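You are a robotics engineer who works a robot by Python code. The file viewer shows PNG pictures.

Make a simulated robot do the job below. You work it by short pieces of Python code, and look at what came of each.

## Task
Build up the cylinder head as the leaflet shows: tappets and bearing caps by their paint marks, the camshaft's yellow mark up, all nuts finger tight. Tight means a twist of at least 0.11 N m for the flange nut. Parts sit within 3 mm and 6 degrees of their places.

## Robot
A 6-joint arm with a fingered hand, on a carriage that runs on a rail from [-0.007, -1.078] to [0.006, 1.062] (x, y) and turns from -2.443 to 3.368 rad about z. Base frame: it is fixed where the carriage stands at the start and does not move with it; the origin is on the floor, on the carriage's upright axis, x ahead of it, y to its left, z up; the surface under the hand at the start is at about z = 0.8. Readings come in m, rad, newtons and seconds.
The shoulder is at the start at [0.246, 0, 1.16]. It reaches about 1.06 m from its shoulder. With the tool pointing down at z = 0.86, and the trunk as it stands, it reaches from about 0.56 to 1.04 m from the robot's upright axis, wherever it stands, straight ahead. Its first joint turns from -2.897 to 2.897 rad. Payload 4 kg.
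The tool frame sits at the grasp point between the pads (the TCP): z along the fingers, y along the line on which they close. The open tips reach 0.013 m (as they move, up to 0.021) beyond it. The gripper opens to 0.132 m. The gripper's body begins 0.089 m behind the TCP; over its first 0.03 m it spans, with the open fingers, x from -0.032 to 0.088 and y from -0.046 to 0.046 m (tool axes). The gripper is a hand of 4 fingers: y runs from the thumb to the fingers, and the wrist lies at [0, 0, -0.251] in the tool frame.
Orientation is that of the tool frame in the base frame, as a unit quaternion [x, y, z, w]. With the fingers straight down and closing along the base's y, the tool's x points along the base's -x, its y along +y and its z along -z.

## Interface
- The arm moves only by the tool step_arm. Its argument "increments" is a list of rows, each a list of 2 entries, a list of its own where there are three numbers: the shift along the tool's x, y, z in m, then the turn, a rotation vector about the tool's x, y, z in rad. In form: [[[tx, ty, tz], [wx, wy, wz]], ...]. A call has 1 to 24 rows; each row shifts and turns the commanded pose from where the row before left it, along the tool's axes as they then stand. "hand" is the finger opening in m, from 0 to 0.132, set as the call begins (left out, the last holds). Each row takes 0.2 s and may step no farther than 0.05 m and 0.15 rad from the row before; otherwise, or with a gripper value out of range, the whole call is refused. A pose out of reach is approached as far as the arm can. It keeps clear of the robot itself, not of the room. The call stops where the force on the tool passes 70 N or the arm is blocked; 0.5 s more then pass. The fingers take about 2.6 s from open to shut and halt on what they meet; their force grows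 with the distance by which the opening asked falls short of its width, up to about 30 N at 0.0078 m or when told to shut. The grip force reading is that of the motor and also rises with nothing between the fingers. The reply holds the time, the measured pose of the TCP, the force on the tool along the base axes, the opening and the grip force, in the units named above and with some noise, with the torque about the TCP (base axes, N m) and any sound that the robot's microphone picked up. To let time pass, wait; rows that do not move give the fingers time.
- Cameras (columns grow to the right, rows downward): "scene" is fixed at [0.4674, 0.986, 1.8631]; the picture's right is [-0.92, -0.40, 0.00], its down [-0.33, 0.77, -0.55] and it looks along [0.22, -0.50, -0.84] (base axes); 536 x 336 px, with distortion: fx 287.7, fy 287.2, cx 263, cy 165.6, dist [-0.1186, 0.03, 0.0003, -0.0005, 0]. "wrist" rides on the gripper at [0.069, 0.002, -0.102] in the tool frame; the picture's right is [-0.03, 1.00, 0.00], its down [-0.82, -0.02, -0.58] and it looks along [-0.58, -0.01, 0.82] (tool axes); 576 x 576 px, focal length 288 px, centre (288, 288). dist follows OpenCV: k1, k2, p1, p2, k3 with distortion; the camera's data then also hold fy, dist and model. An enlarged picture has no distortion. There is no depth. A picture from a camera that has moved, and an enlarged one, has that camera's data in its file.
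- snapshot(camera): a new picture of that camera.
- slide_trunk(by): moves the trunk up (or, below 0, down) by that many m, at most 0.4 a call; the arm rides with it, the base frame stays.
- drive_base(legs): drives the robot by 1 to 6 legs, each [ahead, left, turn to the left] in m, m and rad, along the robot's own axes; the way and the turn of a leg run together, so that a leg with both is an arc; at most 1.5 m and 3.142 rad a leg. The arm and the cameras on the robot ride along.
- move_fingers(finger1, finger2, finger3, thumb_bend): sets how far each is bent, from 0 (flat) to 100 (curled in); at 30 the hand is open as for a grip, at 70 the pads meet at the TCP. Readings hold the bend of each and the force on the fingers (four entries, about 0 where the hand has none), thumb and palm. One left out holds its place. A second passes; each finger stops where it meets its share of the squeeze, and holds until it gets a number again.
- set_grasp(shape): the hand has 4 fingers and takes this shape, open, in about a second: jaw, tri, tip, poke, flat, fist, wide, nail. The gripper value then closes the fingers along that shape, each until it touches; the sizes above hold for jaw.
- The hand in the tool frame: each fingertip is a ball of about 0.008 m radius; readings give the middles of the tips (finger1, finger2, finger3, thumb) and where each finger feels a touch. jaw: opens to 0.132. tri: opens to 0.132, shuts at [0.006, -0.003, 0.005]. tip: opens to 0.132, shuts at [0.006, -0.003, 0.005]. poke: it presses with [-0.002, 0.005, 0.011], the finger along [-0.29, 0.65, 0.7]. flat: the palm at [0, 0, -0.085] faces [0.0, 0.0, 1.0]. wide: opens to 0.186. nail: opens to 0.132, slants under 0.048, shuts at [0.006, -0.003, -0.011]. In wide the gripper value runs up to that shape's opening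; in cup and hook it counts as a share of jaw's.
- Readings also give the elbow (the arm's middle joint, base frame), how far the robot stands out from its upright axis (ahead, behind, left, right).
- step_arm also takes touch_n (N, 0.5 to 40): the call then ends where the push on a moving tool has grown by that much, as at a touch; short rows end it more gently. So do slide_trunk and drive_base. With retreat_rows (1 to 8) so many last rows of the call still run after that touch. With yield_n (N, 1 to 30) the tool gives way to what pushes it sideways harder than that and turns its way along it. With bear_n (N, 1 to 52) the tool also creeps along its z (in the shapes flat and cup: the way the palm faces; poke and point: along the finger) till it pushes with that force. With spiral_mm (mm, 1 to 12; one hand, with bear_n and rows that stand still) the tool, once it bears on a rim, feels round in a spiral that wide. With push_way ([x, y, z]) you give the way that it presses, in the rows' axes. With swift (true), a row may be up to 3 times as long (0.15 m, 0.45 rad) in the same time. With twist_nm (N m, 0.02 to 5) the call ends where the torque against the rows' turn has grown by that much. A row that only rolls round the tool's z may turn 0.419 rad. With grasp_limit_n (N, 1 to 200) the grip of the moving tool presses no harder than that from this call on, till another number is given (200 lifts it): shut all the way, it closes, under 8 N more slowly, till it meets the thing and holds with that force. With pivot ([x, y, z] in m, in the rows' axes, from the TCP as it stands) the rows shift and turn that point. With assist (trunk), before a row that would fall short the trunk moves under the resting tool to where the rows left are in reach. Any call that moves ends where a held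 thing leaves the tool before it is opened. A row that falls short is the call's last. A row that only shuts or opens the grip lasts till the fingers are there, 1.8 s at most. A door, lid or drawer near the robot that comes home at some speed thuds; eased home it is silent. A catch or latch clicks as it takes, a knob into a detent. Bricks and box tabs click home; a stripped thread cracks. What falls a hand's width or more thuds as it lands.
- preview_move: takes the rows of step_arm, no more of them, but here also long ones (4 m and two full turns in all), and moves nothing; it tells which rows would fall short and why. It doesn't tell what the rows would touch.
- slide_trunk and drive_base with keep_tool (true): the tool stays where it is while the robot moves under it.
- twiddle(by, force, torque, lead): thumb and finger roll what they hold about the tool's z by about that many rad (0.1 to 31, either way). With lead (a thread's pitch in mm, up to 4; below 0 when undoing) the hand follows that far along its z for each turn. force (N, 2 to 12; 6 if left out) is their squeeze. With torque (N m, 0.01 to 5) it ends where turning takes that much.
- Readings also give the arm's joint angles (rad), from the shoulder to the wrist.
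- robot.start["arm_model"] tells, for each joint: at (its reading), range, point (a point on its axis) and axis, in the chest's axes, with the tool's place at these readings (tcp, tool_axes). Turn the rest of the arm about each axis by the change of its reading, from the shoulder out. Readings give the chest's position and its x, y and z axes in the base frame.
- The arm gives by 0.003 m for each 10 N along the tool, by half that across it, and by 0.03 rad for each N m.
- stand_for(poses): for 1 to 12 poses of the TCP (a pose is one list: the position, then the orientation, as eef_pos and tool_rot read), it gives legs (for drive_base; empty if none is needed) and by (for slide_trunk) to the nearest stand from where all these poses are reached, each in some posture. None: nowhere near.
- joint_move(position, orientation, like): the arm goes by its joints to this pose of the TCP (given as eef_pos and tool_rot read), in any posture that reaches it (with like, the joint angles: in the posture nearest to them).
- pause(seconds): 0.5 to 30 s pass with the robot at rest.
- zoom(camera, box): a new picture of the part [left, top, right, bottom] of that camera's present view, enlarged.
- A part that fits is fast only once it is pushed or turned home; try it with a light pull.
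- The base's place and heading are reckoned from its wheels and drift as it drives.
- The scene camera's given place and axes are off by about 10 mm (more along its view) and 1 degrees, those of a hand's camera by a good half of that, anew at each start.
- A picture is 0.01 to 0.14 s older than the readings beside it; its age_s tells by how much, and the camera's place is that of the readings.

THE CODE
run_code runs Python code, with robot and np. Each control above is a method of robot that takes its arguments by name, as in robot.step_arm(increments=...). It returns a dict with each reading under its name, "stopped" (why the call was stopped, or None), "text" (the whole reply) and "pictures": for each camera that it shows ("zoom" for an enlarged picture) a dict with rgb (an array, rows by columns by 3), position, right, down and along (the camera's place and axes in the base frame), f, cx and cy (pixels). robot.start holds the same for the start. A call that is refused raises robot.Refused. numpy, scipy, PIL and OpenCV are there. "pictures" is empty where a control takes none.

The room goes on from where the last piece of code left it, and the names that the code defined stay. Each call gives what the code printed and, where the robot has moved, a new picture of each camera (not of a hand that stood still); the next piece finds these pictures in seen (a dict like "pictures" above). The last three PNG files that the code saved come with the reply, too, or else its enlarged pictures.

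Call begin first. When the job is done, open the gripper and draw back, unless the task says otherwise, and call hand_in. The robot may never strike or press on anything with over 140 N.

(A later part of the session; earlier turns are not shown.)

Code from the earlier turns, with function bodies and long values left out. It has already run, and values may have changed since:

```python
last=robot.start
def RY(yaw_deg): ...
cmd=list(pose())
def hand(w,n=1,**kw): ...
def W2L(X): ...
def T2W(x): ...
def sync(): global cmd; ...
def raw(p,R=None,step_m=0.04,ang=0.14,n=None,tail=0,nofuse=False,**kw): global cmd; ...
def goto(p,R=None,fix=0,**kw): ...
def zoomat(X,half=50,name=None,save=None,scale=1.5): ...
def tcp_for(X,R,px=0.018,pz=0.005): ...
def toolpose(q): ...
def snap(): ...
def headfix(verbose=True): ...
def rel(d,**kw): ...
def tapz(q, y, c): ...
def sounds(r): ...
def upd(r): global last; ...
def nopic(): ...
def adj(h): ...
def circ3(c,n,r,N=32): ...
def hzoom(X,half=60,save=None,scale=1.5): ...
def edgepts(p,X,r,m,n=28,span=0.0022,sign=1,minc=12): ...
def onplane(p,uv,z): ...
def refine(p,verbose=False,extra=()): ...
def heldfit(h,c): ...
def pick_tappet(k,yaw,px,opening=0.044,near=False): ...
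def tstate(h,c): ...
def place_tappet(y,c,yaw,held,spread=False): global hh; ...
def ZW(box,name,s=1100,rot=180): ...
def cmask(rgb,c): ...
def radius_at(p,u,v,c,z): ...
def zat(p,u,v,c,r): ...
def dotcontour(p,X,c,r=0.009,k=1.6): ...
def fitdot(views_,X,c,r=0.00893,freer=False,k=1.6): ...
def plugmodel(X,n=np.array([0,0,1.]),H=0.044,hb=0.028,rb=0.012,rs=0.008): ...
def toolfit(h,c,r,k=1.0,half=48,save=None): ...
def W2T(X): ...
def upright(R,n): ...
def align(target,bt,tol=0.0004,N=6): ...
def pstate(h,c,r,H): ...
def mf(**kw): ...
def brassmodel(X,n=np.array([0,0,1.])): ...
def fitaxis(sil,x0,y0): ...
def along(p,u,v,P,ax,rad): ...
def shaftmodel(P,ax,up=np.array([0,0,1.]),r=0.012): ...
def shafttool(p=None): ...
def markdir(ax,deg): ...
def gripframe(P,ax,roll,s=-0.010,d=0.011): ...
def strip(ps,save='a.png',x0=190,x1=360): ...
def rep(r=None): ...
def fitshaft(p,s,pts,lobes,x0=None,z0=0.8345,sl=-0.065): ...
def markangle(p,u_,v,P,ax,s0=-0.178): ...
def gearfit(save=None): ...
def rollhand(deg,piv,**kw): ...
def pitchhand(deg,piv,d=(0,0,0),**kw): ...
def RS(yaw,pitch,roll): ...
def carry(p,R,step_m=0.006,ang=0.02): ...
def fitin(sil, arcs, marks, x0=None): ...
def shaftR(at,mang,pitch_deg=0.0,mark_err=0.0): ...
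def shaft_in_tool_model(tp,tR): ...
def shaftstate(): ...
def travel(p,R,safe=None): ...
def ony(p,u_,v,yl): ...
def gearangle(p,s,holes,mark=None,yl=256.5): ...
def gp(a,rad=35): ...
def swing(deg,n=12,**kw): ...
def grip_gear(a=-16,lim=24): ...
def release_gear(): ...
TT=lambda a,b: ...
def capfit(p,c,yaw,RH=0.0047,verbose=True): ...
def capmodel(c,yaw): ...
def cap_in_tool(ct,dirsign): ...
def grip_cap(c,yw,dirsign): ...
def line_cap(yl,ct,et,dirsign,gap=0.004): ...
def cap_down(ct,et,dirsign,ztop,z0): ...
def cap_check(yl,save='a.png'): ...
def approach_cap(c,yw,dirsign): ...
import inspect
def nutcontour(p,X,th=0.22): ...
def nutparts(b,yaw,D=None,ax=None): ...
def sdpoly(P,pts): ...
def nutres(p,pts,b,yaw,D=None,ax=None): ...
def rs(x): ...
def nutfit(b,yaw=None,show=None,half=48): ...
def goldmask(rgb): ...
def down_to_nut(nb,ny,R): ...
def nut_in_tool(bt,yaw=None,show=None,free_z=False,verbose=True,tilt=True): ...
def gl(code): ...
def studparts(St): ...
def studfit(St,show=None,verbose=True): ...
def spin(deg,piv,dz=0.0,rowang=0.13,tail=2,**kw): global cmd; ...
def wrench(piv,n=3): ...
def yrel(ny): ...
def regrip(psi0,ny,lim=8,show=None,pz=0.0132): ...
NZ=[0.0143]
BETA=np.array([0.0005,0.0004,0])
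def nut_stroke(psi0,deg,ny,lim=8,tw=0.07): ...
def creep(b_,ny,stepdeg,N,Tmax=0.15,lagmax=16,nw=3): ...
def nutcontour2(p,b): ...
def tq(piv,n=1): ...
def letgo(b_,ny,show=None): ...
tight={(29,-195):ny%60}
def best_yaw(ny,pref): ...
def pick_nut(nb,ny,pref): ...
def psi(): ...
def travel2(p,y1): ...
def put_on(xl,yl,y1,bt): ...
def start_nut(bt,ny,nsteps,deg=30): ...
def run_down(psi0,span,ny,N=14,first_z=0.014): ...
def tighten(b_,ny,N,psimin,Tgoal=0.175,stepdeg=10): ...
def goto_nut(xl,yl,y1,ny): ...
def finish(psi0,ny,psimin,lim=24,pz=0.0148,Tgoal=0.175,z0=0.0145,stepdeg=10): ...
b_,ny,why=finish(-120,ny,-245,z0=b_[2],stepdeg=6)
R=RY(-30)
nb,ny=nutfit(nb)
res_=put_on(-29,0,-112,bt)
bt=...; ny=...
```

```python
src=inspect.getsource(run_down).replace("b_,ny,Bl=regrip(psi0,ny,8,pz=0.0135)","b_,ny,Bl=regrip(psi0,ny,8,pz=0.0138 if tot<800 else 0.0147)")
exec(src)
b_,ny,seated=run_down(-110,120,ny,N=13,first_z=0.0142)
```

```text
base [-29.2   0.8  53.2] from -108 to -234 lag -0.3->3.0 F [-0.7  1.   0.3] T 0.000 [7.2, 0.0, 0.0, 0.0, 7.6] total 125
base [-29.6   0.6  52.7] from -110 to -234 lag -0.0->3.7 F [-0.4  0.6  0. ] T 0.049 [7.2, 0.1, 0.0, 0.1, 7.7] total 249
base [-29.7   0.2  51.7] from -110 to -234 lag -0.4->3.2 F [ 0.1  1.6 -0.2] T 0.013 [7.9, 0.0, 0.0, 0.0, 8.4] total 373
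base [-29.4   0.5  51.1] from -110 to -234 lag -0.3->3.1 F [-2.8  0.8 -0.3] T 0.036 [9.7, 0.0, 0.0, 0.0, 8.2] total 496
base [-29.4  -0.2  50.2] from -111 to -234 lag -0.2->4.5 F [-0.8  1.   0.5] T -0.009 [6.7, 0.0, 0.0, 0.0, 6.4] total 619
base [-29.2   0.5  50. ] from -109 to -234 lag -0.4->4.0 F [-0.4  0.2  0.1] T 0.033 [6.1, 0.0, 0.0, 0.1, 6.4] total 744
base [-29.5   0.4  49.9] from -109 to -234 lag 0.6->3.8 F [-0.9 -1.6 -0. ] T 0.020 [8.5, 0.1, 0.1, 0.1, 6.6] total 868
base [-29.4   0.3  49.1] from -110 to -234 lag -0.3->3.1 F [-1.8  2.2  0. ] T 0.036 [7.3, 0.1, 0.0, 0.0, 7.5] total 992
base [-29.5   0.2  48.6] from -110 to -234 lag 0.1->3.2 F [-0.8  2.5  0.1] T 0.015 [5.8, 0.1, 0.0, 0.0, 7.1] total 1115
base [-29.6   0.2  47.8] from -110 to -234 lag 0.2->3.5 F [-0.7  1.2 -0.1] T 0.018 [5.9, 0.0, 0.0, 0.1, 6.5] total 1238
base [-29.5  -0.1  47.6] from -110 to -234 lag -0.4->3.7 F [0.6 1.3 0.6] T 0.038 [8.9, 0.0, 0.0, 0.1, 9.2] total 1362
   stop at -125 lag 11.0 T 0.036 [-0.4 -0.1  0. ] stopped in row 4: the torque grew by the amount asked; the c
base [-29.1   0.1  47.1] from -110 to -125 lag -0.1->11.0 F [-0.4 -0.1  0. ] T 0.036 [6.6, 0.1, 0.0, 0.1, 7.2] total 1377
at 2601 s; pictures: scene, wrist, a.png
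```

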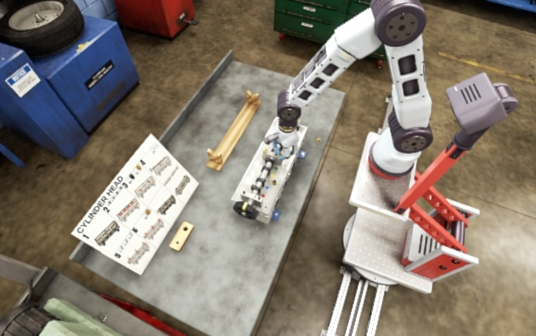

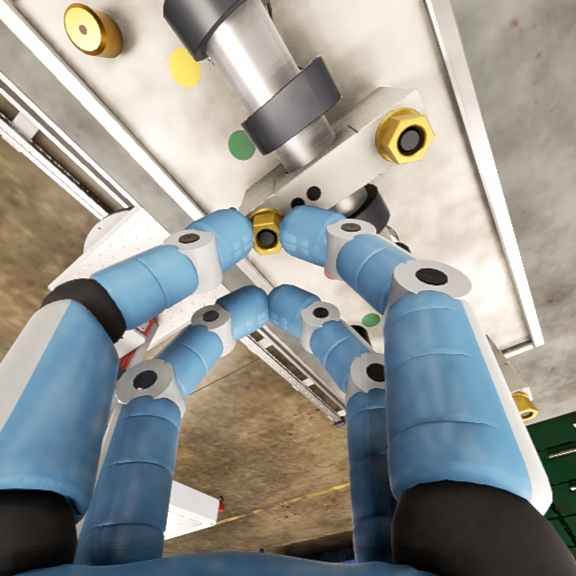

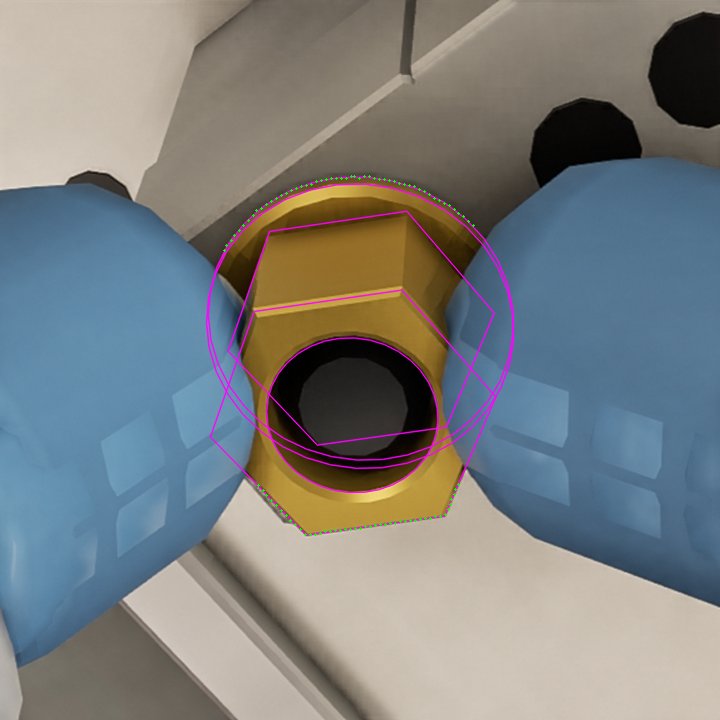

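```python
b_,ny,why=finish(-125,ny,-234)
```

```text
[-28.6853   0.4374  48.2159] -117.25460693862047 nut 2.7 [22.1, 0.0, 0.1, 0.0, 22.9, 0.0]
psi -127.3 nut 55.7 (+7.0) lag 2.9 T 0.047 [-1.1 -0.4 -0. ] 22.8 23.5 gap 22.6 touch z [4.9, 5.4]
psi -137.3 nut 47.2 (+8.5) lag 4.5 T 0.062 [-0.8 -1.   0. ] 23.0 23.0 gap 22.6 touch z [4.4, 4.7]
psi -147.3 nut 39.4 (+7.8) lag 6.7 T 0.091 [ 0.1 -2.   0.1] 24.2 22.6 gap 22.6 touch z [5.2, 4.8]
psi -157.3 nut 31.2 (+8.3) lag 8.4 T 0.109 [ 0.8 -1.7 -0. ] 25.0 23.2 gap 22.6 touch z [5.1, 5.4]
psi -162.3 nut 27.6 (+3.5) lag 9.9 T 0.138 [ 0.3 -0.4  0. ] 24.9 24.2 gap 22.6 touch z [5.1, 4.7]
psi -167.3 nut 21.9 (+5.8) lag 9.1 T 0.105 [ 0.4  0.2 -0. ] 23.9 24.1 gap 22.6 touch z [5.0, 5.0]
psi -172.3 nut 18.2 (+3.7) lag 10.5 T 0.191 [-0.6 -0.2  0. ] 25.0 25.2 gap 22.6 touch z [5.2, 4.7]
   held 0.166
tight
at 2662 s; pictures: scene, wrist, a.png
```

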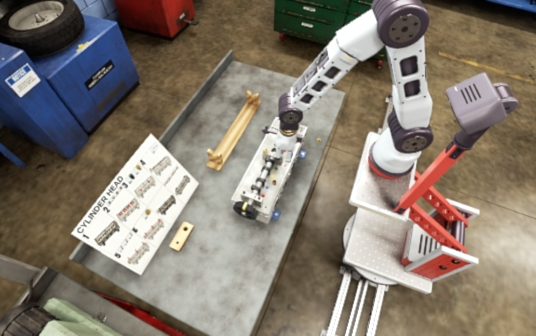

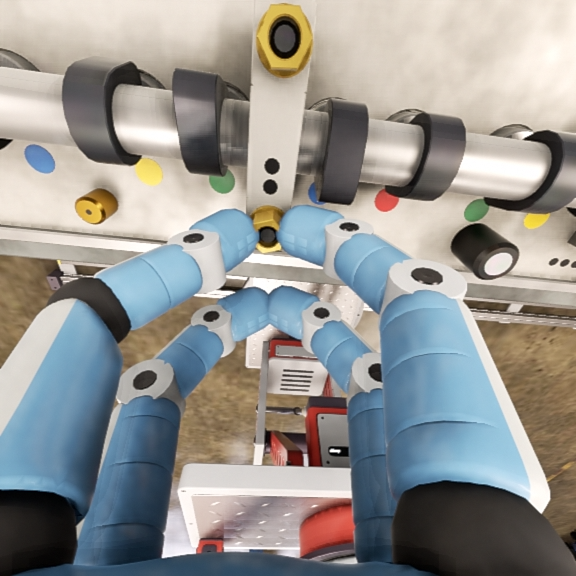

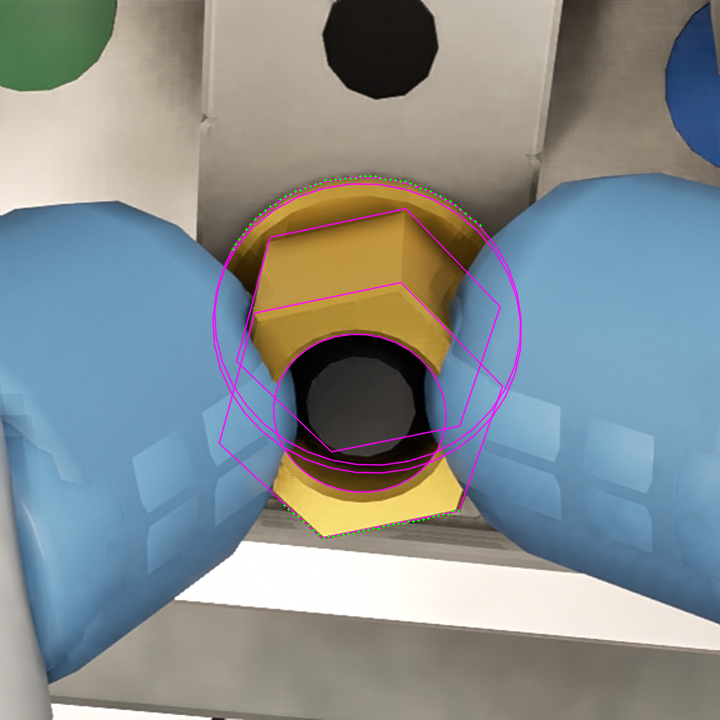

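```python
exec(inspect.getsource(tighten).replace("if T>Tgoal and lag>9:","if T>Tgoal and lag>12:"))
ny,T,why=tighten(b_,ny,5,-234,0.175,5); print(why)
ny=letgo(b_,ny,'b.png'); tight[(-29,0)]=ny%60
nb=np.array([0.5406,0.1231,0.8]); hand(0.03)
R=RY(-45)
travel2(nb+[0,0,0.13]-R.apply([0.018,0,0]),-45); goto(nb+[0,0,0.04]-R.apply([0.018,0,0]),R,step_m=0.008,touch_n=3); nb,ny=nutfit(nb,show='a.png'); print(cmd[0],last['eef_pos'],last['joint angles'])
```

```text
psi -177.3 nut 14.6 (+3.6) lag 11.9 T 0.159 [-0. -0. -0.] 25.0 24.9 gap 22.6 touch z [4.4, 5.1]
psi -182.3 nut 11.8 (+2.9) lag 14.0 T 0.180 [ 0.6 -0.6 -0.1] 26.2 25.5 gap 22.6 touch z [5.3, 5.1]
   held 0.202
tight
free: nut 11.8 [-29.8515  -0.1809  47.7856] tilt [ 0.4007 -0.0037] [-0.075 -0.16   0.09 ]
nut [0.5414 0.1226 0.8   ] yaw 54.6 rms 0.43
[0.5535 0.1109 0.8402] [0.5536, 0.1114, 0.8406] [0.398, 0.667, 0.0, 2.48, 0.08, -0.009, -1.265]
at 2699 s; pictures: scene, wrist, b.png, a.png
```

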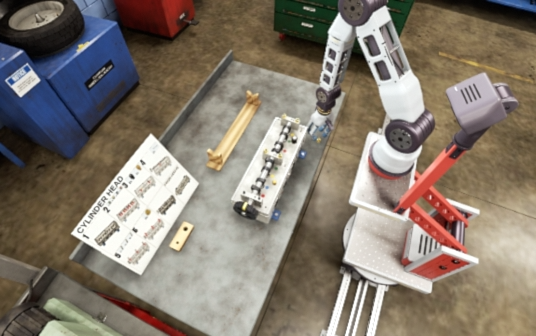

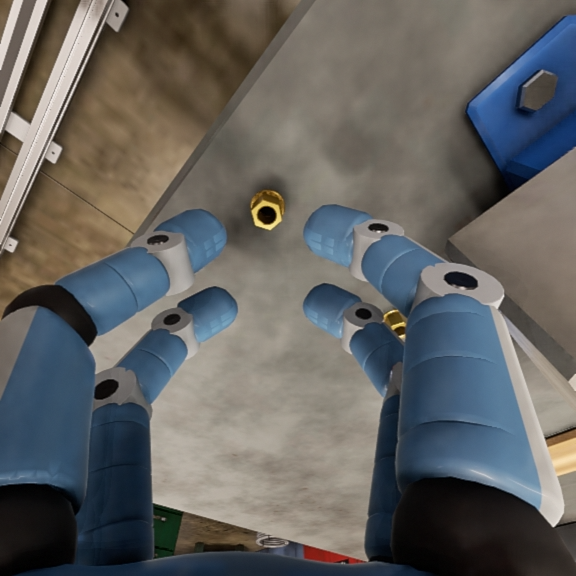

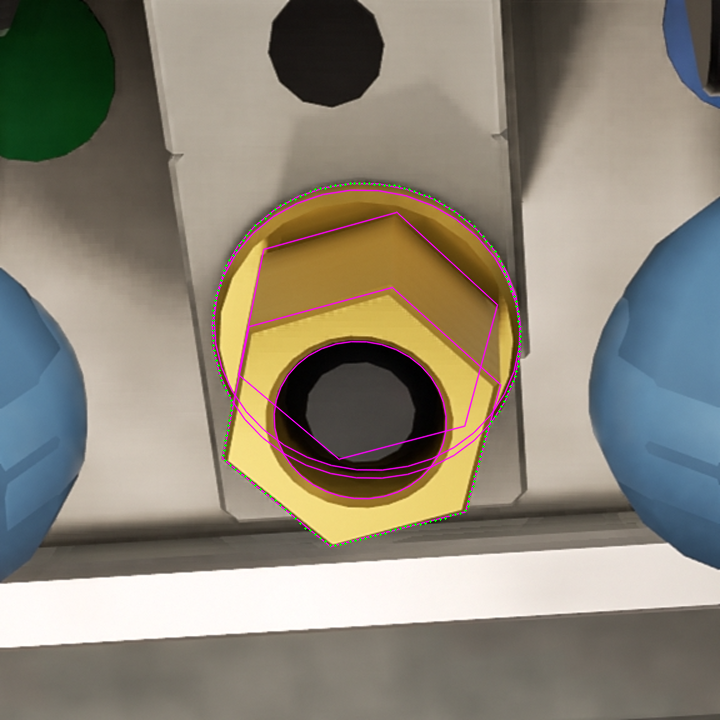

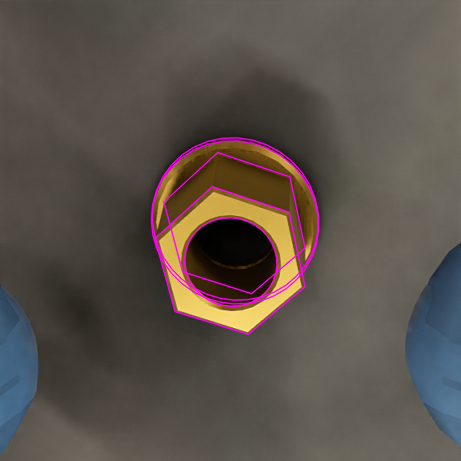

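```python
bt,ny,tl=pick_nut(nb,ny,-60)
print(last['joint angles'])
```

```text
nut [0.5419 0.1225 0.8   ] yaw 54.5 rms 0.46
True [0.5482 0.1053 0.8129]
nut [0.5416 0.123  0.8   ] yaw 56.0 rms 0.65
[0.0188 0.0013 0.0139]
nut [0.5417 0.1235 0.8   ] yaw 55.6 rms 0.61
[0.0187 0.0013 0.0139]
nut [0.5408 0.1238 0.8   ] yaw 55.9 rms 0.64
[0.0187 0.0003 0.0139]
[0.5479, 0.1067, 0.8159] [-0.07, -0.23, 0.07] [0.02, 0.03, 0.01] [4.9, 0.0, 0.0, 0.0, 4.9] [(14.2, 4.3), (4.7, 4.9), (-6.5, 4.7), (-11.3, 5.2)] None
[0.5477, 0.1084, 0.8297] None [0.0, -0.01, -0.03] [5.1, 0.0, 0.0, 0.1, 5.0] [(14.2, 4.3), (4.7, 4.9), (-6.5, 4.7), (-10.3, 4.8)] None
nut in tool [17.85  2.5  12.62] yaw rel -29.4 tilt y -2.3 x -1.6 121 rms 6.88
[0.419, 0.702, 0.0, 2.484, -0.045, -0.045, -0.799]
at 2708 s; pictures: scene, wrist, a.png
```

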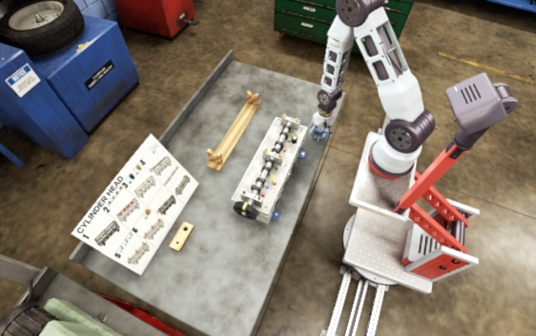

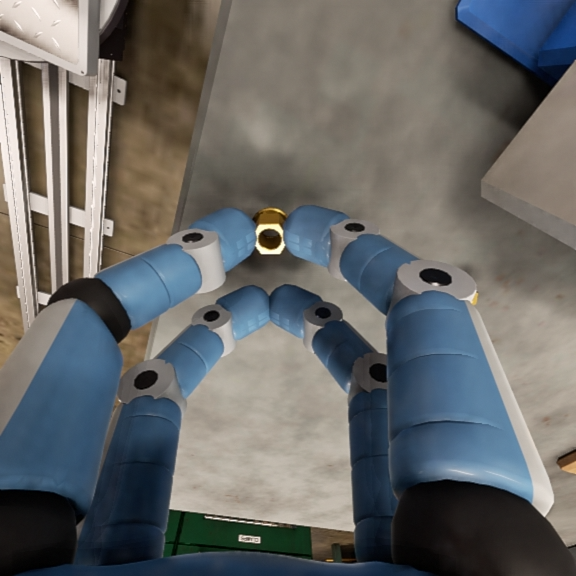

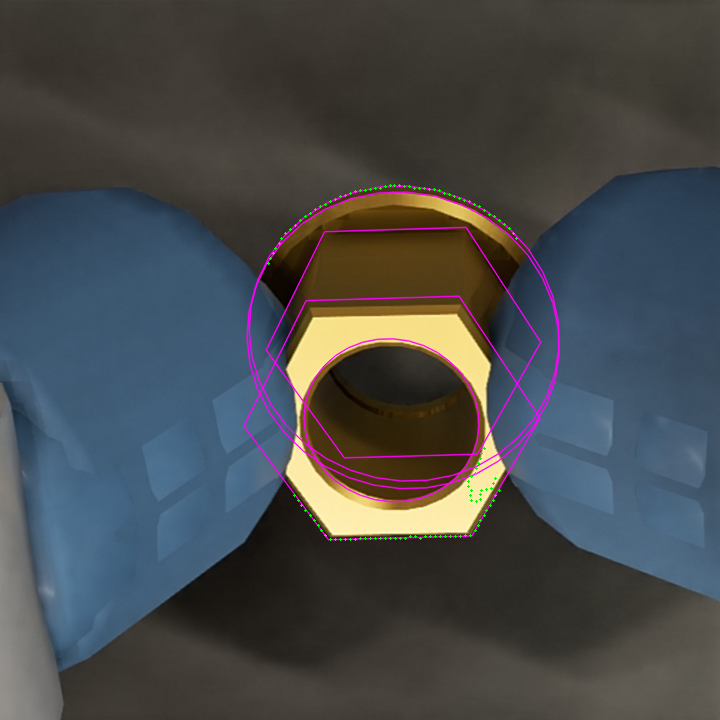

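```python
bt[2]=0.0132
res_=put_on(29,195,-12,bt)
if res_:
    bt,ny,tl=res_
    if W2L(T2W(bt))[2]<55.5 and abs(tl).max()<5:
        ny,ok=start_nut(bt,ny,4); print(ok,last['finger forces'])
```

```text
nut in tool [17.29  2.51 13.2 ] yaw rel -30.0 tilt y -3.5 x -0.8 101 rms 0.47
stud off [0.04 0.03] hole [0.57 0.52] 170 med 0.34
 err [ -0.54   0.24 -35.94]
 err [ -0.17   0.13 -35.94]
nut in tool [17.66  2.28 13.2 ] yaw rel 29.8 tilt y -3.4 x 0.4 102 rms 0.62
[ 27.789  195.2942  55.0679] [-1.6  -0.31 -0.08] True
nut in tool [17.4   2.32 13.2 ] yaw rel 29.5 tilt y -3.0 x 0.4 102 rms 0.64
[ 27.8486 195.2864  54.9162] [-0.69  0.24  0.78] True
-41.8 None [-1.4  0.3  2.3] 0.024 [17.3  2.1 13.2] lag 2.8 [-2.4  0.7] [ 27.9 195.1  54.2]
-71.8 None [-0.6  0.   1. ] -0.0 [17.4  2.  13.2] lag 3.5 [-2.9  0.1] [ 27.9 195.2  54.1]
-101.8 None [-0.1 -0.3  0.2] 0.011 [17.2  2.  13.2] lag 4.0 [-2.6  0.1] [ 27.9 195.1  54. ]
-131.8 None [-1.4 -0.8  0.8] 0.043 [16.8  2.  13.2] lag 4.7 [-2.2  0.2] [ 27.8 194.9  53.9]
pull 0.44 0.32
nut in tool [16.95  2.06 13.2 ] yaw rel -25.5 tilt y -2.0 x 0.2 101 rms 0.45
False [5.1, 0.0, 0.0, 0.0, 5.5, 0.0]
at 2738 s; pictures: scene, wrist, b.png, a.png
```

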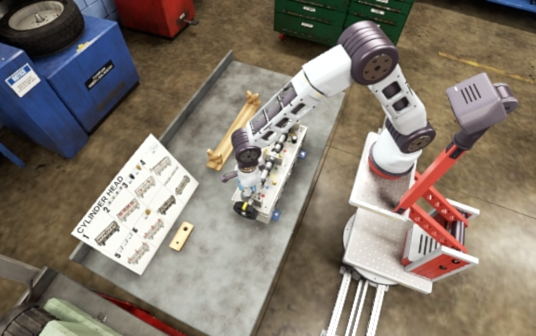

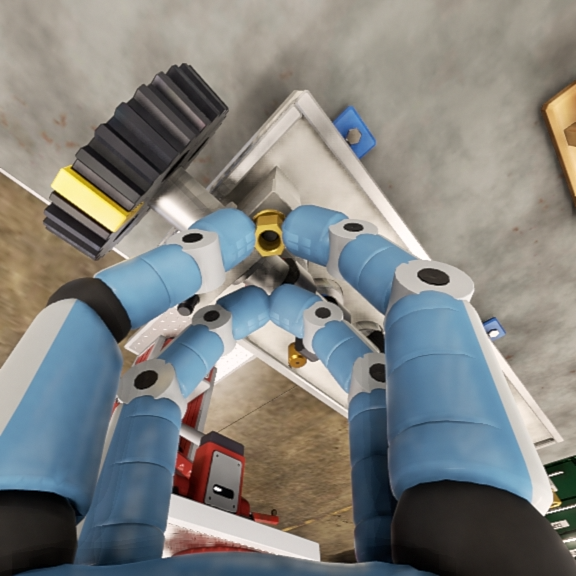

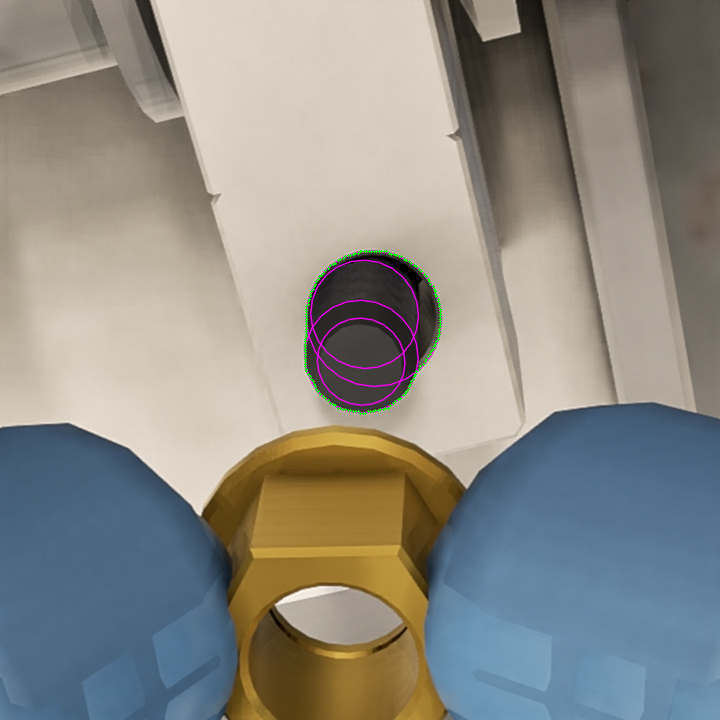

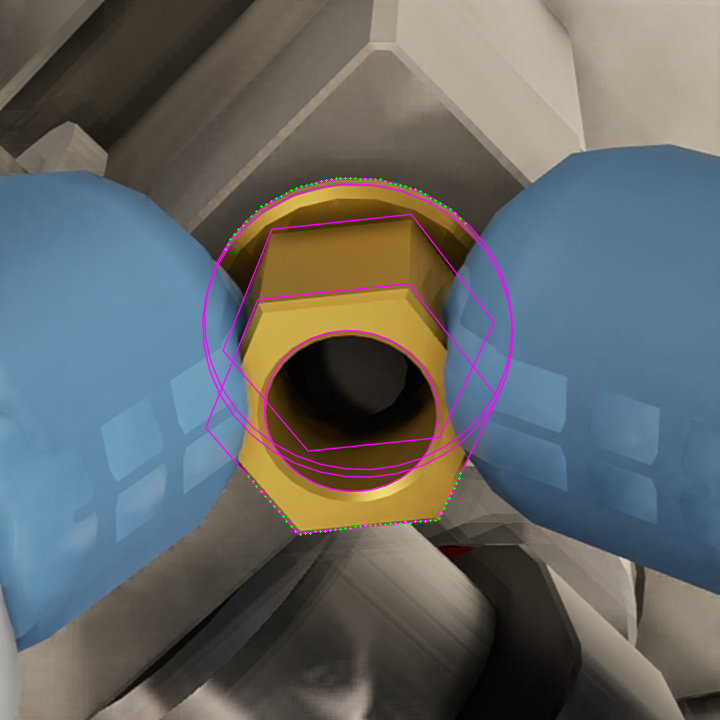

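```python
def pulltest(bt):
    up=0;ok=False
    for k in range(5):
        rel([0,0,0.0006],tail=1); up+=0.0006; F,T=wrench(bt,2); print(' up %.1f'%(up*1000),F,last['eef_pos'][2])
        if F[2]<-0.9: ok=True; break
    rel([0,0,-up],step_m=0.0006,tail=1); return ok
ok=pulltest(bt); print(ok); nut_in_tool(bt,ny,show='a.png',free_z=True)
```

```text
up 0.6 [ 0.05  -0.375  0.69 ] 0.9867
 up 1.2 [-0.115 -0.125 -1.135] 0.9872
True
nut in tool [17.22  2.07 13.11] yaw rel -26.8 tilt y -1.6 x 0.1 101 rms 0.47
at 2745 s; pictures: scene, wrist, a.png
```

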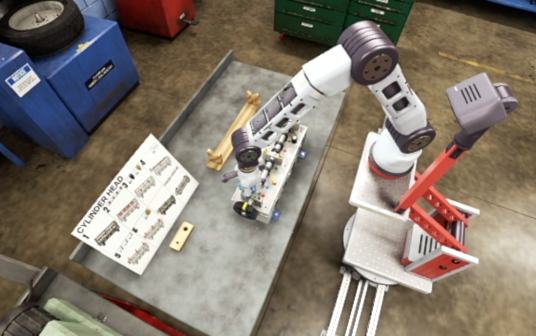

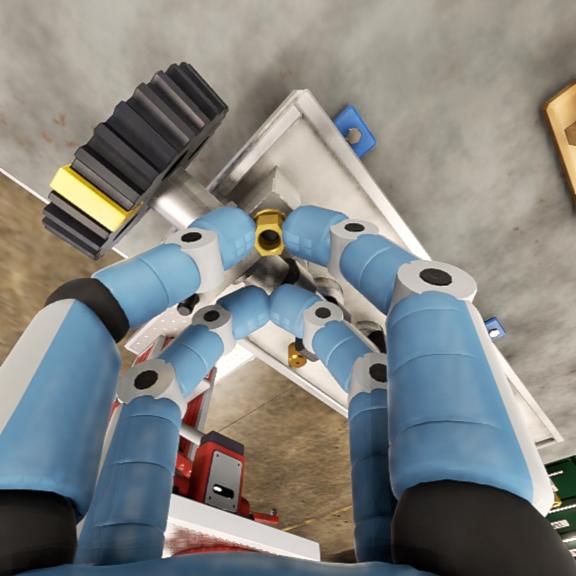

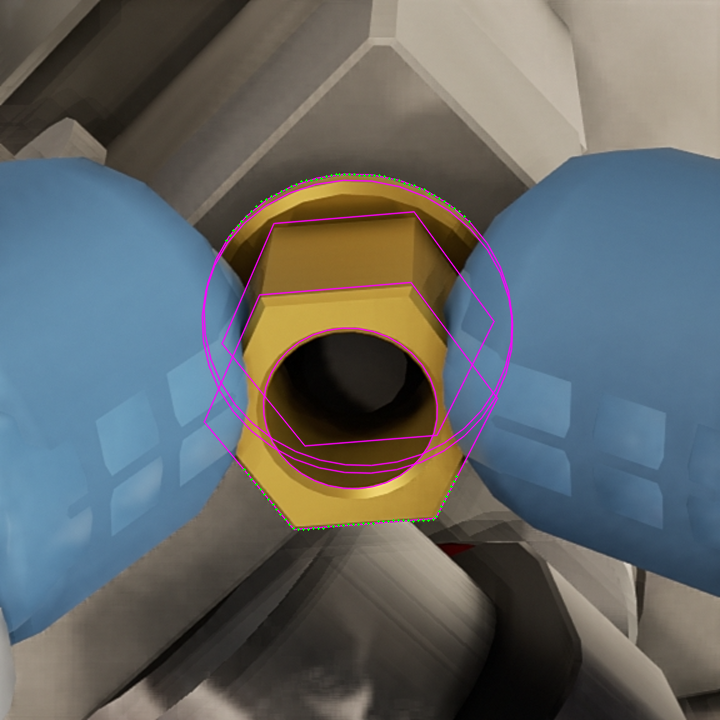

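```python
def run_down(psi0,span,ny,N=14,first_z=0.014,tot=0):
    NZ[0]=first_z
    for k in range(N):
        hand(0.024,3)
        b_,ny,Bl=regrip(psi0,ny,8,pz=0.014 if tot<900 else 0.0147); y0=psi(); r0=yrel(ny); end=psi0-span-3.5; seated=False
        for j in range(4):
            y1=psi(); deg=y1-end
            if deg<3: break
            r=spin(deg,b_-BETA*.7,dz=0.0014*deg/360,twist_nm=0.085,rowang=0.13 if Bl[2]>49 else 0.09); F,T=wrench(b_,1)
            b2,ny,tl=nut_in_tool(b_,ny-(y1-psi()),verbose=False,tilt=False); lag=(yrel(ny)+10)%60-10
            if r['stopped'] or lag>8.5:
                F,T=wrench(b_,2); print('   stop at %.0f lag %.1f T %.3f'%(psi(),lag,T),np.round(F,1),(r['stopped'] or '')[:60])
                if lag>8.5 or T>0.06 or np.linalg.norm(F)>6: seated=True; break
            if not r['stopped']: break
        tot+=y0-psi()-lag; ff=last['finger forces']
        print('base',np.round(Bl,1),'from %.0f to %.0f lag %.1f'%(y0,psi(),lag),'F',np.round(F,1),'T %.3f'%T,ff[:5],'total %.0f'%tot)
        if max(ff[1:4])>0.6: print('spare finger touches'); break
        if seated: break
    nut_in_tool(b_,ny,show='a.png',tilt=False,verbose=False)
    return b_,ny,seated,tot
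b_,ny,seated,tot=run_down(-12,120,ny,N=3,first_z=0.0135,tot=116)
if not seated and max(last['finger forces'][1:4])<0.6:
    b_,ny,seated,tot=run_down(-20,60,ny,N=19,first_z=0.014,tot=tot)
```

```text
base [ 28.3 195.   52.3] from -9 to -136 lag 2.9 F [-2.8 -0.6 -0.2] T 0.027 [7.3, 0.1, 0.1, 0.1, 8.7] total 240
base [ 28.3 195.4  51.6] from -14 to -136 lag 4.4 F [-0.7 -2.1  0.2] T 0.009 [7.7, 0.0, 0.0, 0.0, 7.3] total 357
base [ 28.8 195.5  51. ] from -12 to -136 lag 5.1 F [-0.2 -1.6  0.1] T 0.019 [6.8, 0.0, 0.0, 0.0, 6.3] total 476
base [ 28.3 194.5  50.6] from -11 to -84 lag 2.2 F [-1.3 -1.1  0.3] T 0.006 [7.4, 0.1, 0.1, 0.0, 8.8] total 546
base [ 28.5 194.8  50.2] from -21 to -84 lag 2.5 F [ 0.3 -0.2 -0.1] T 0.005 [7.4, 0.0, 0.0, 0.0, 6.8] total 606
base [ 28.3 195.   50. ] from -21 to -84 lag 2.8 F [ 0.6 -1.2 -0. ] T 0.020 [7.0, 0.0, 0.0, 0.1, 6.8] total 666
base [ 28.6 195.3  49.4] from -20 to -83 lag 2.9 F [-1.3 -2.2 -0. ] T -0.014 [7.1, 0.0, 0.0, 0.0, 8.4] total 727
base [ 28.7 194.8  49.6] from -20 to -84 lag 1.9 F [-1.3 -0.2  0.2] T 0.036 [6.7, 0.0, 0.0, 0.0, 7.7] total 789
base [ 29.  195.5  49.4] from -21 to -84 lag 2.4 F [-1.  0. -0.] T 0.032 [6.7, 0.0, 0.0, 0.0, 7.8] total 849
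base [ 28.7 195.4  49.6] from -21 to -84 lag 2.4 F [-1.2 -0.6  0.1] T -0.002 [7.1, 0.0, 0.0, 0.0, 8.2] total 909
base [ 28.2 195.   49.5] from -21 to -84 lag 3.3 F [-1.7 -0.8 -0.4] T -0.001 [6.2, 0.0, 0.1, 0.0, 8.3] total 968
base [ 28.2 194.9  49.3] from -20 to -84 lag 3.2 F [-1.   0.9  0. ] T 0.003 [7.2, 0.1, 0.0, 0.1, 8.2] total 1029
base [ 28.6 195.   49.3] from -20 to -84 lag 2.8 F [-1.4 -1.   0. ] T -0.007 [6.4, 0.0, 0.0, 0.1, 7.8] total 1090
base [ 28.7 195.3  48.7] from -20 to -84 lag 2.9 F [-1.   1.  -0.1] T 0.004 [8.2, 0.1, 0.1, 0.1, 8.5] total 1150
base [ 28.  194.6  48.6] from -20 to -84 lag 3.1 F [-0.8  0.6 -0. ] T 0.036 [6.5, 0.0, 0.0, 0.1, 7.5] total 1210
base [ 28.4 194.9  48.3] from -20 to -84 lag 2.1 F [-0.4  0.8  0.2] T 0.034 [8.2, 0.0, 0.0, 0.0, 8.5] total 1272
base [ 28.9 195.5  48.1] from -21 to -84 lag 3.2 F [-1.4 -1.2 -0. ] T 0.004 [6.3, 0.1, 0.1, 0.0, 7.7] total 1331
base [ 28.4 195.3  47.6] from -20 to -84 lag 1.7 F [-1.8 -2.4  0.1] T -0.025 [7.0, 0.0, 0.0, 0.0, 9.4] total 1393
   stop at -67 lag 6.9 T 0.029 [-0.9 -1.   0.2] stopped in row 11: the torque grew by the amount asked; the 
   stop at -84 lag 9.5 T 0.062 [-1.5 -1.2  0.1] 
base [ 28.5 195.3  47.6] from -22 to -84 lag 9.5 F [-1.5 -1.2  0.1] T 0.062 [9.2, 0.0, 0.1, 0.0, 9.1] total 1445
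at 2949 s; pictures: scene, wrist, a.png
```

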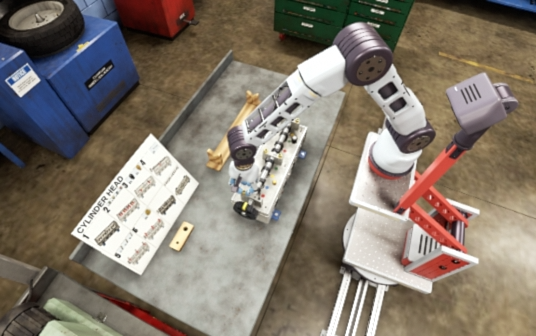

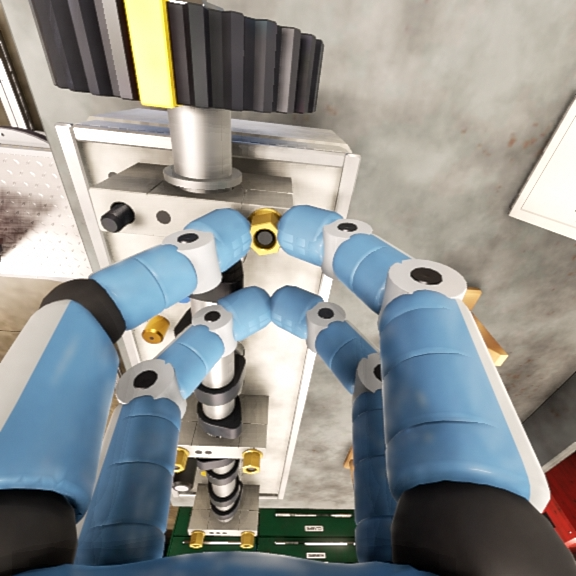

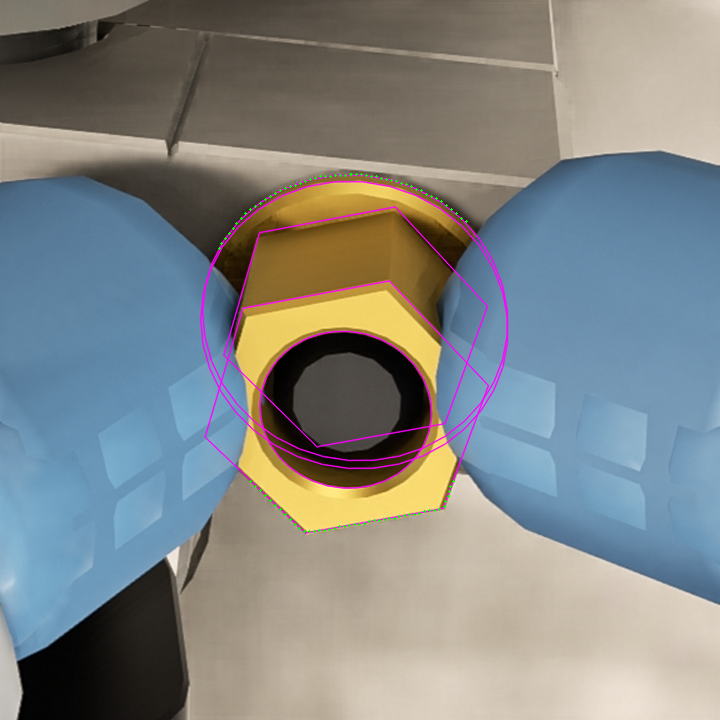

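```python
b_,ny,why=finish(-30,ny,-88)
```

```text
[ 28.7681 195.7367  48.1125] -13.120685260297833 nut 45.3 [20.1, 0.0, 0.0, 0.1, 20.4, 0.1]
psi -23.1 nut 40.2 (+5.2) lag 3.3 T 0.044 [-0.3 -0.3 -2.1] 20.6 21.0 gap 22.7 touch z [4.6, 4.7]
psi -33.1 nut 30.8 (+9.4) lag 3.9 T 0.072 [-1.1 -2.2 -0.6] 20.4 22.9 gap 22.7 touch z [4.2, 3.8]
psi -43.1 nut 22.5 (+8.2) lag 5.6 T 0.077 [ 0.7 -0.5 -1.1] 21.5 21.6 gap 22.7 touch z [4.2, 4.6]
psi -53.1 nut 14.6 (+7.9) lag 7.7 T 0.108 [ 0.2 -0.5 -0.8] 21.7 21.9 gap 22.7 touch z [3.0, 4.5]
psi -58.1 nut 10.8 (+3.8) lag 8.9 T 0.118 [ 0.6 -0.2 -0.3] 22.3 22.1 gap 22.7 touch z [4.0, 4.0]
psi -63.1 nut 5.9 (+4.9) lag 9.1 T 0.109 [ 1.5 -0.2 -0.2] 22.6 21.5 gap 22.2 touch z [3.3, 3.9]
psi -68.1 nut 3.4 (+2.5) lag 11.5 T 0.161 [ 1.5  0.5 -2.1] 23.1 21.5 gap 22.2 touch z [4.8, 4.4]
psi -73.1 nut 58.0 (+5.4) lag 11.1 T 0.162 [-0.1 -1.  -0. ] 22.0 22.4 gap 22.2 touch z [4.2, 4.4]
psi -78.1 nut 54.6 (+3.4) lag 12.7 T 0.165 [-0.5 -0.7 -0.1] 23.7 24.2 gap 22.2 touch z [4.2, 3.6]
psi -83.1 nut 50.6 (+3.9) lag 13.7 T 0.202 [ 0.   1.2 -0. ] 24.6 24.1 gap 22.2 touch z [4.1, 4.7]
   held 0.188
tight
at 3028 s; pictures: scene, wrist, a.png
```

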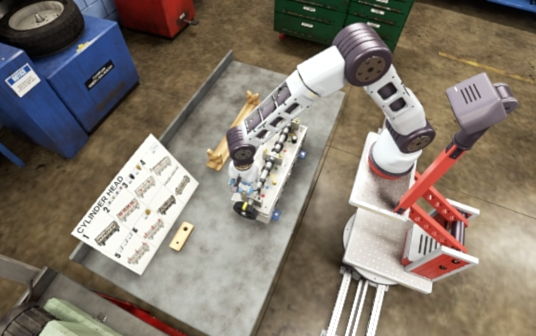

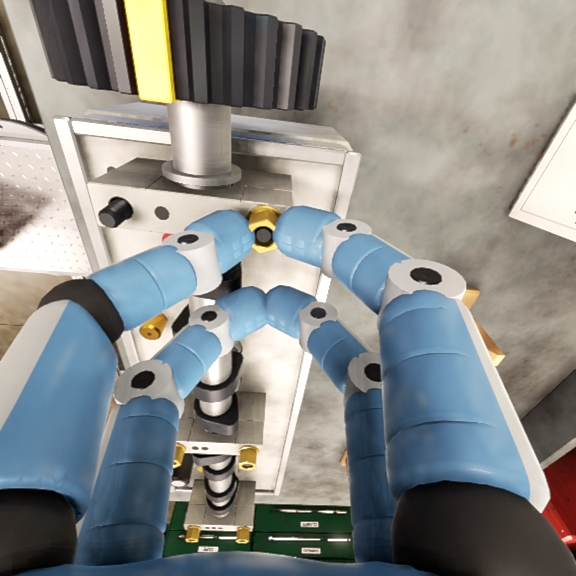

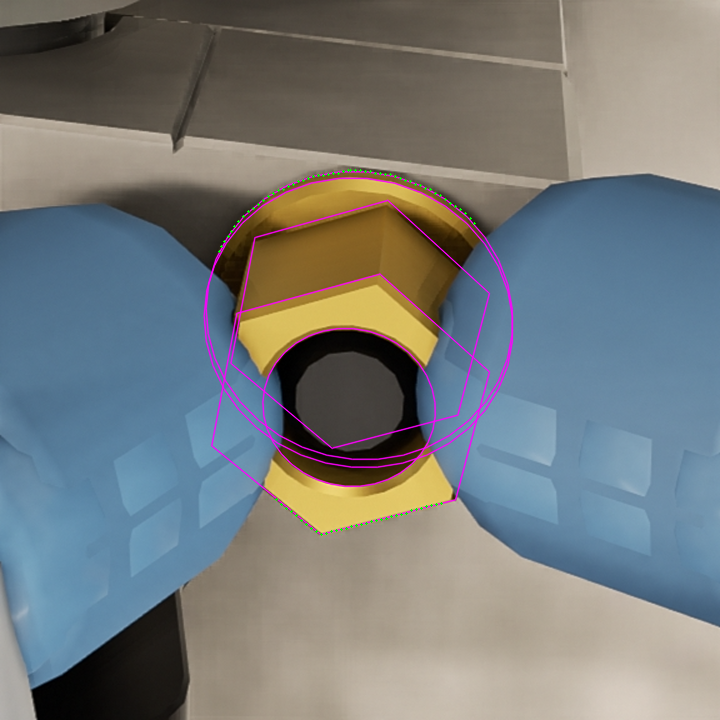

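```python
ny=letgo(b_,ny,'b.png'); tight[(29,195)]=ny%60
nb=np.array([0.6501,0.1233,0.8]); hand(0.03)
R=RY(-255)
travel2(nb+[0,-0.02,0.16]-R.apply([-0.018,0,0]),-255); goto(nb+[0,-0.02,0.07]-R.apply([-0.018,0,0]),R,step_m=0.008,touch_n=3); nb,ny=nutfit(nb,show='a.png'); print(cmd[0],last['eef_pos'],last['joint angles'],last["joints allow a turn about the tool's z of"])
```

```text
free: nut 52.9 [ 28.4382 194.7328  48.2102] tilt [-0.4525 -0.024 ] [0.145 0.085 0.18 ]
nut [0.6496 0.1232 0.8   ] yaw 37.4 rms 0.37
[0.6546 0.0862 0.8697] [0.6546, 0.0862, 0.8701] [0.361, 0.658, 0.0, 2.199, -0.012, 0.281, 2.538] [0.524, -5.411]
at 3045 s; pictures: scene, wrist, b.png, a.png
```

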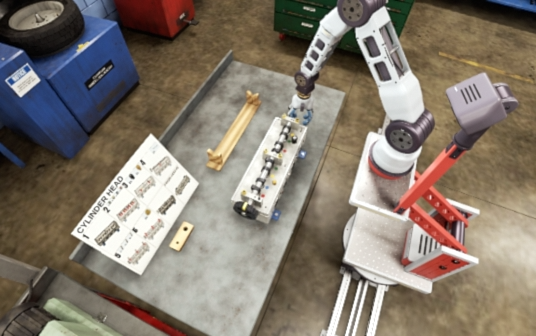

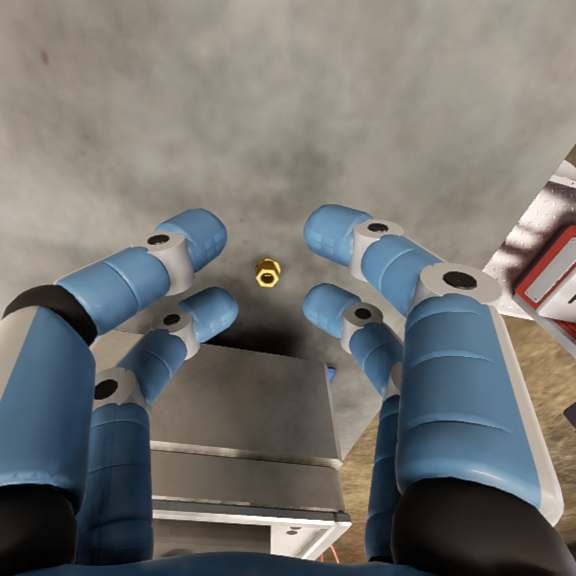

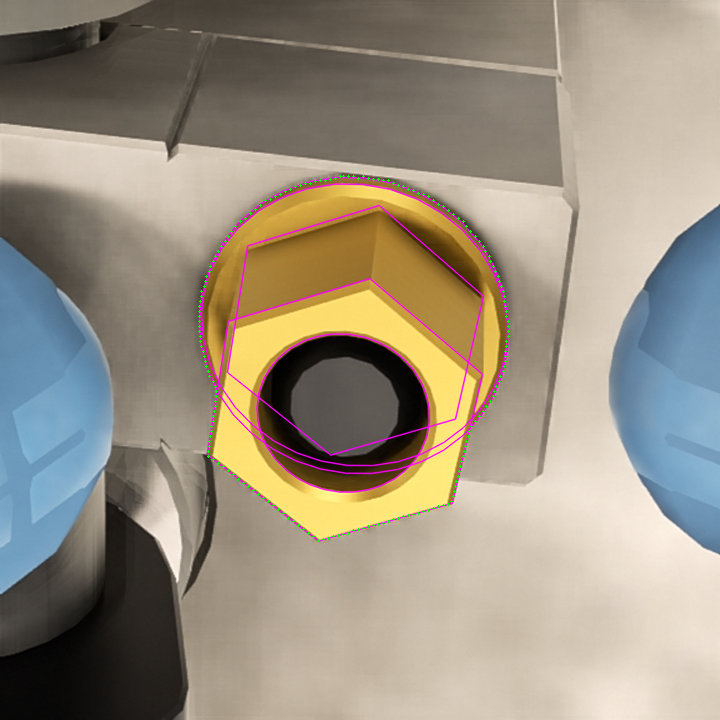

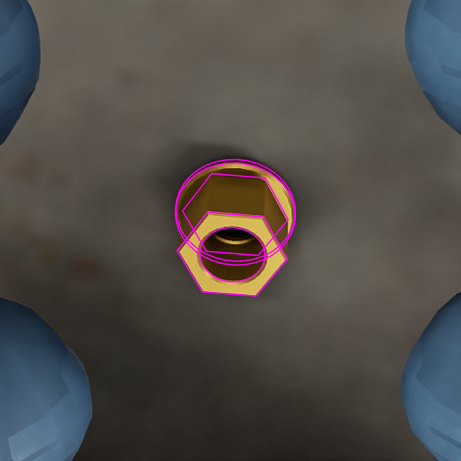

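```python
R=RY(-262.6); FP=np.array([-0.018,0.0005,0])
goto(nb+[0,0,0.026]-R.apply(FP),R,step_m=0.008,touch_n=3); nb,ny=nutfit(nb,ny)
r=raw(nb+[0,0,0.011]-R.apply(FP),R,step_m=0.002,touch_n=2); print(r['stopped'] is not None,cmd[0]); rel([0,0,0.001],tail=1)
for k in range(3):
    nb,ny=nutfit(nb,ny); bt=W2T(nb); e=bt[:2]-FP[:2]; print(bt)
    if abs(e[0])<0.0007 and abs(e[1])<0.001: break
    rel(cmd[1].apply([e[0]*.6,e[1]*.6,0]),tail=1)
hand(0.009,4,grasp_limit_n=5); rep(); hand(0.009,4); rep()
p=zoomat(nb+[0,0,.005],60,save='a.png',scale=1.1)
```

```text
nut [0.6501 0.1234 0.8   ] yaw 36.9 rms 0.46
True [0.653  0.1052 0.8149]
nut [0.6503 0.123  0.8   ] yaw 36.7 rms 0.54
[-0.0181  0.0004  0.0158]
[0.6529, 0.1047, 0.8161] [0.07, 0.1, -0.18] [0.0, 0.03, -0.02] [0.0, 0.7, 0.8, 0.0, 0.0] [(12.7, 5.1), (13.5, 5.9), (-13.6, 5.7), (-11.9, 4.9)] None
[0.6527, 0.1047, 0.8158] [0.33, -0.01, 0.56] [0.0, -0.02, -0.01] [0.0, 1.7, 1.7, 0.1, 0.0] [(13.3, 5.0), (13.3, 5.0), (-12.2, 4.9), (-11.9, 4.9)] None
at 3054 s; pictures: scene, wrist, a.png
```

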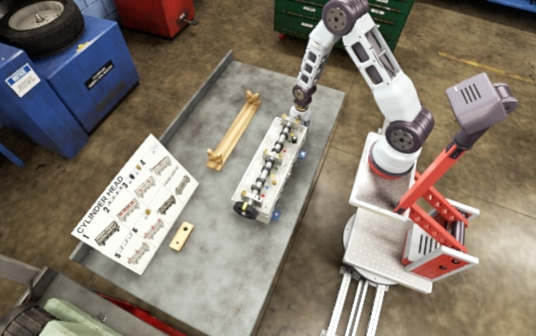

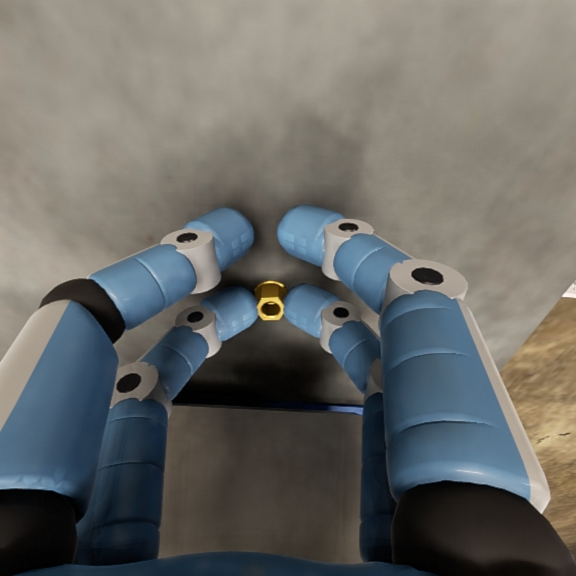

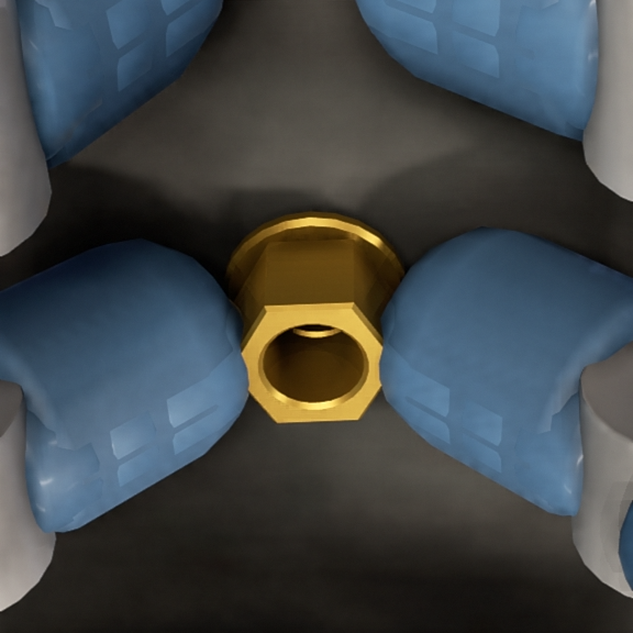

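```python
zb=cmd[0][2]
goto(cmd[0]+[0,0,0.003],step_m=0.002); rep()
if last['finger forces'][1]>0.8:
    goto(cmd[0]+[0.01,-0.085,0],step_m=0.008); rep()
    r=raw([cmd[0][0],cmd[0][1],zb-0.002],step_m=0.001,touch_n=1.5); rep()
    hand(0.03,4); sync(); nb=T2W(FP)*[1,1,0]+[0,0,.8]
    goto(cmd[0]+[0,0,0.03],step_m=0.008); nb,ny=nutfit(nb,show='a.png')
```

```text
[0.6522, 0.1047, 0.8178] None [-0.03, 0.02, 0.0] [0.0, 2.0, 1.9, 0.1, 0.0] [(13.3, 5.0), (13.3, 5.0), (-12.2, 4.9), (-11.9, 4.9)] None
[0.6617, 0.0206, 0.8181] None [0.03, -0.02, -0.02] [0.0, 2.7, 2.8, 0.1, 0.0] [(13.3, 5.0), (13.3, 5.0), (-12.2, 4.9), (-11.9, 4.9)] None
[0.6631, 0.0207, 0.8151] None [0.01, 0.02, 0.04] [0.0, 3.0, 3.2, 0.0, 0.1] [(11.8, 4.8), (13.3, 5.0), (-12.2, 4.9), (-11.9, 4.9)] stopped in row 5: the force on the tool changed by as much as was asked; the commanded pose now lies on the row's line, as far along as the tool got
nut [0.6609 0.0378 0.8   ] yaw 37.4 rms 0.38
at 3062 s; pictures: scene, wrist, a.png
```

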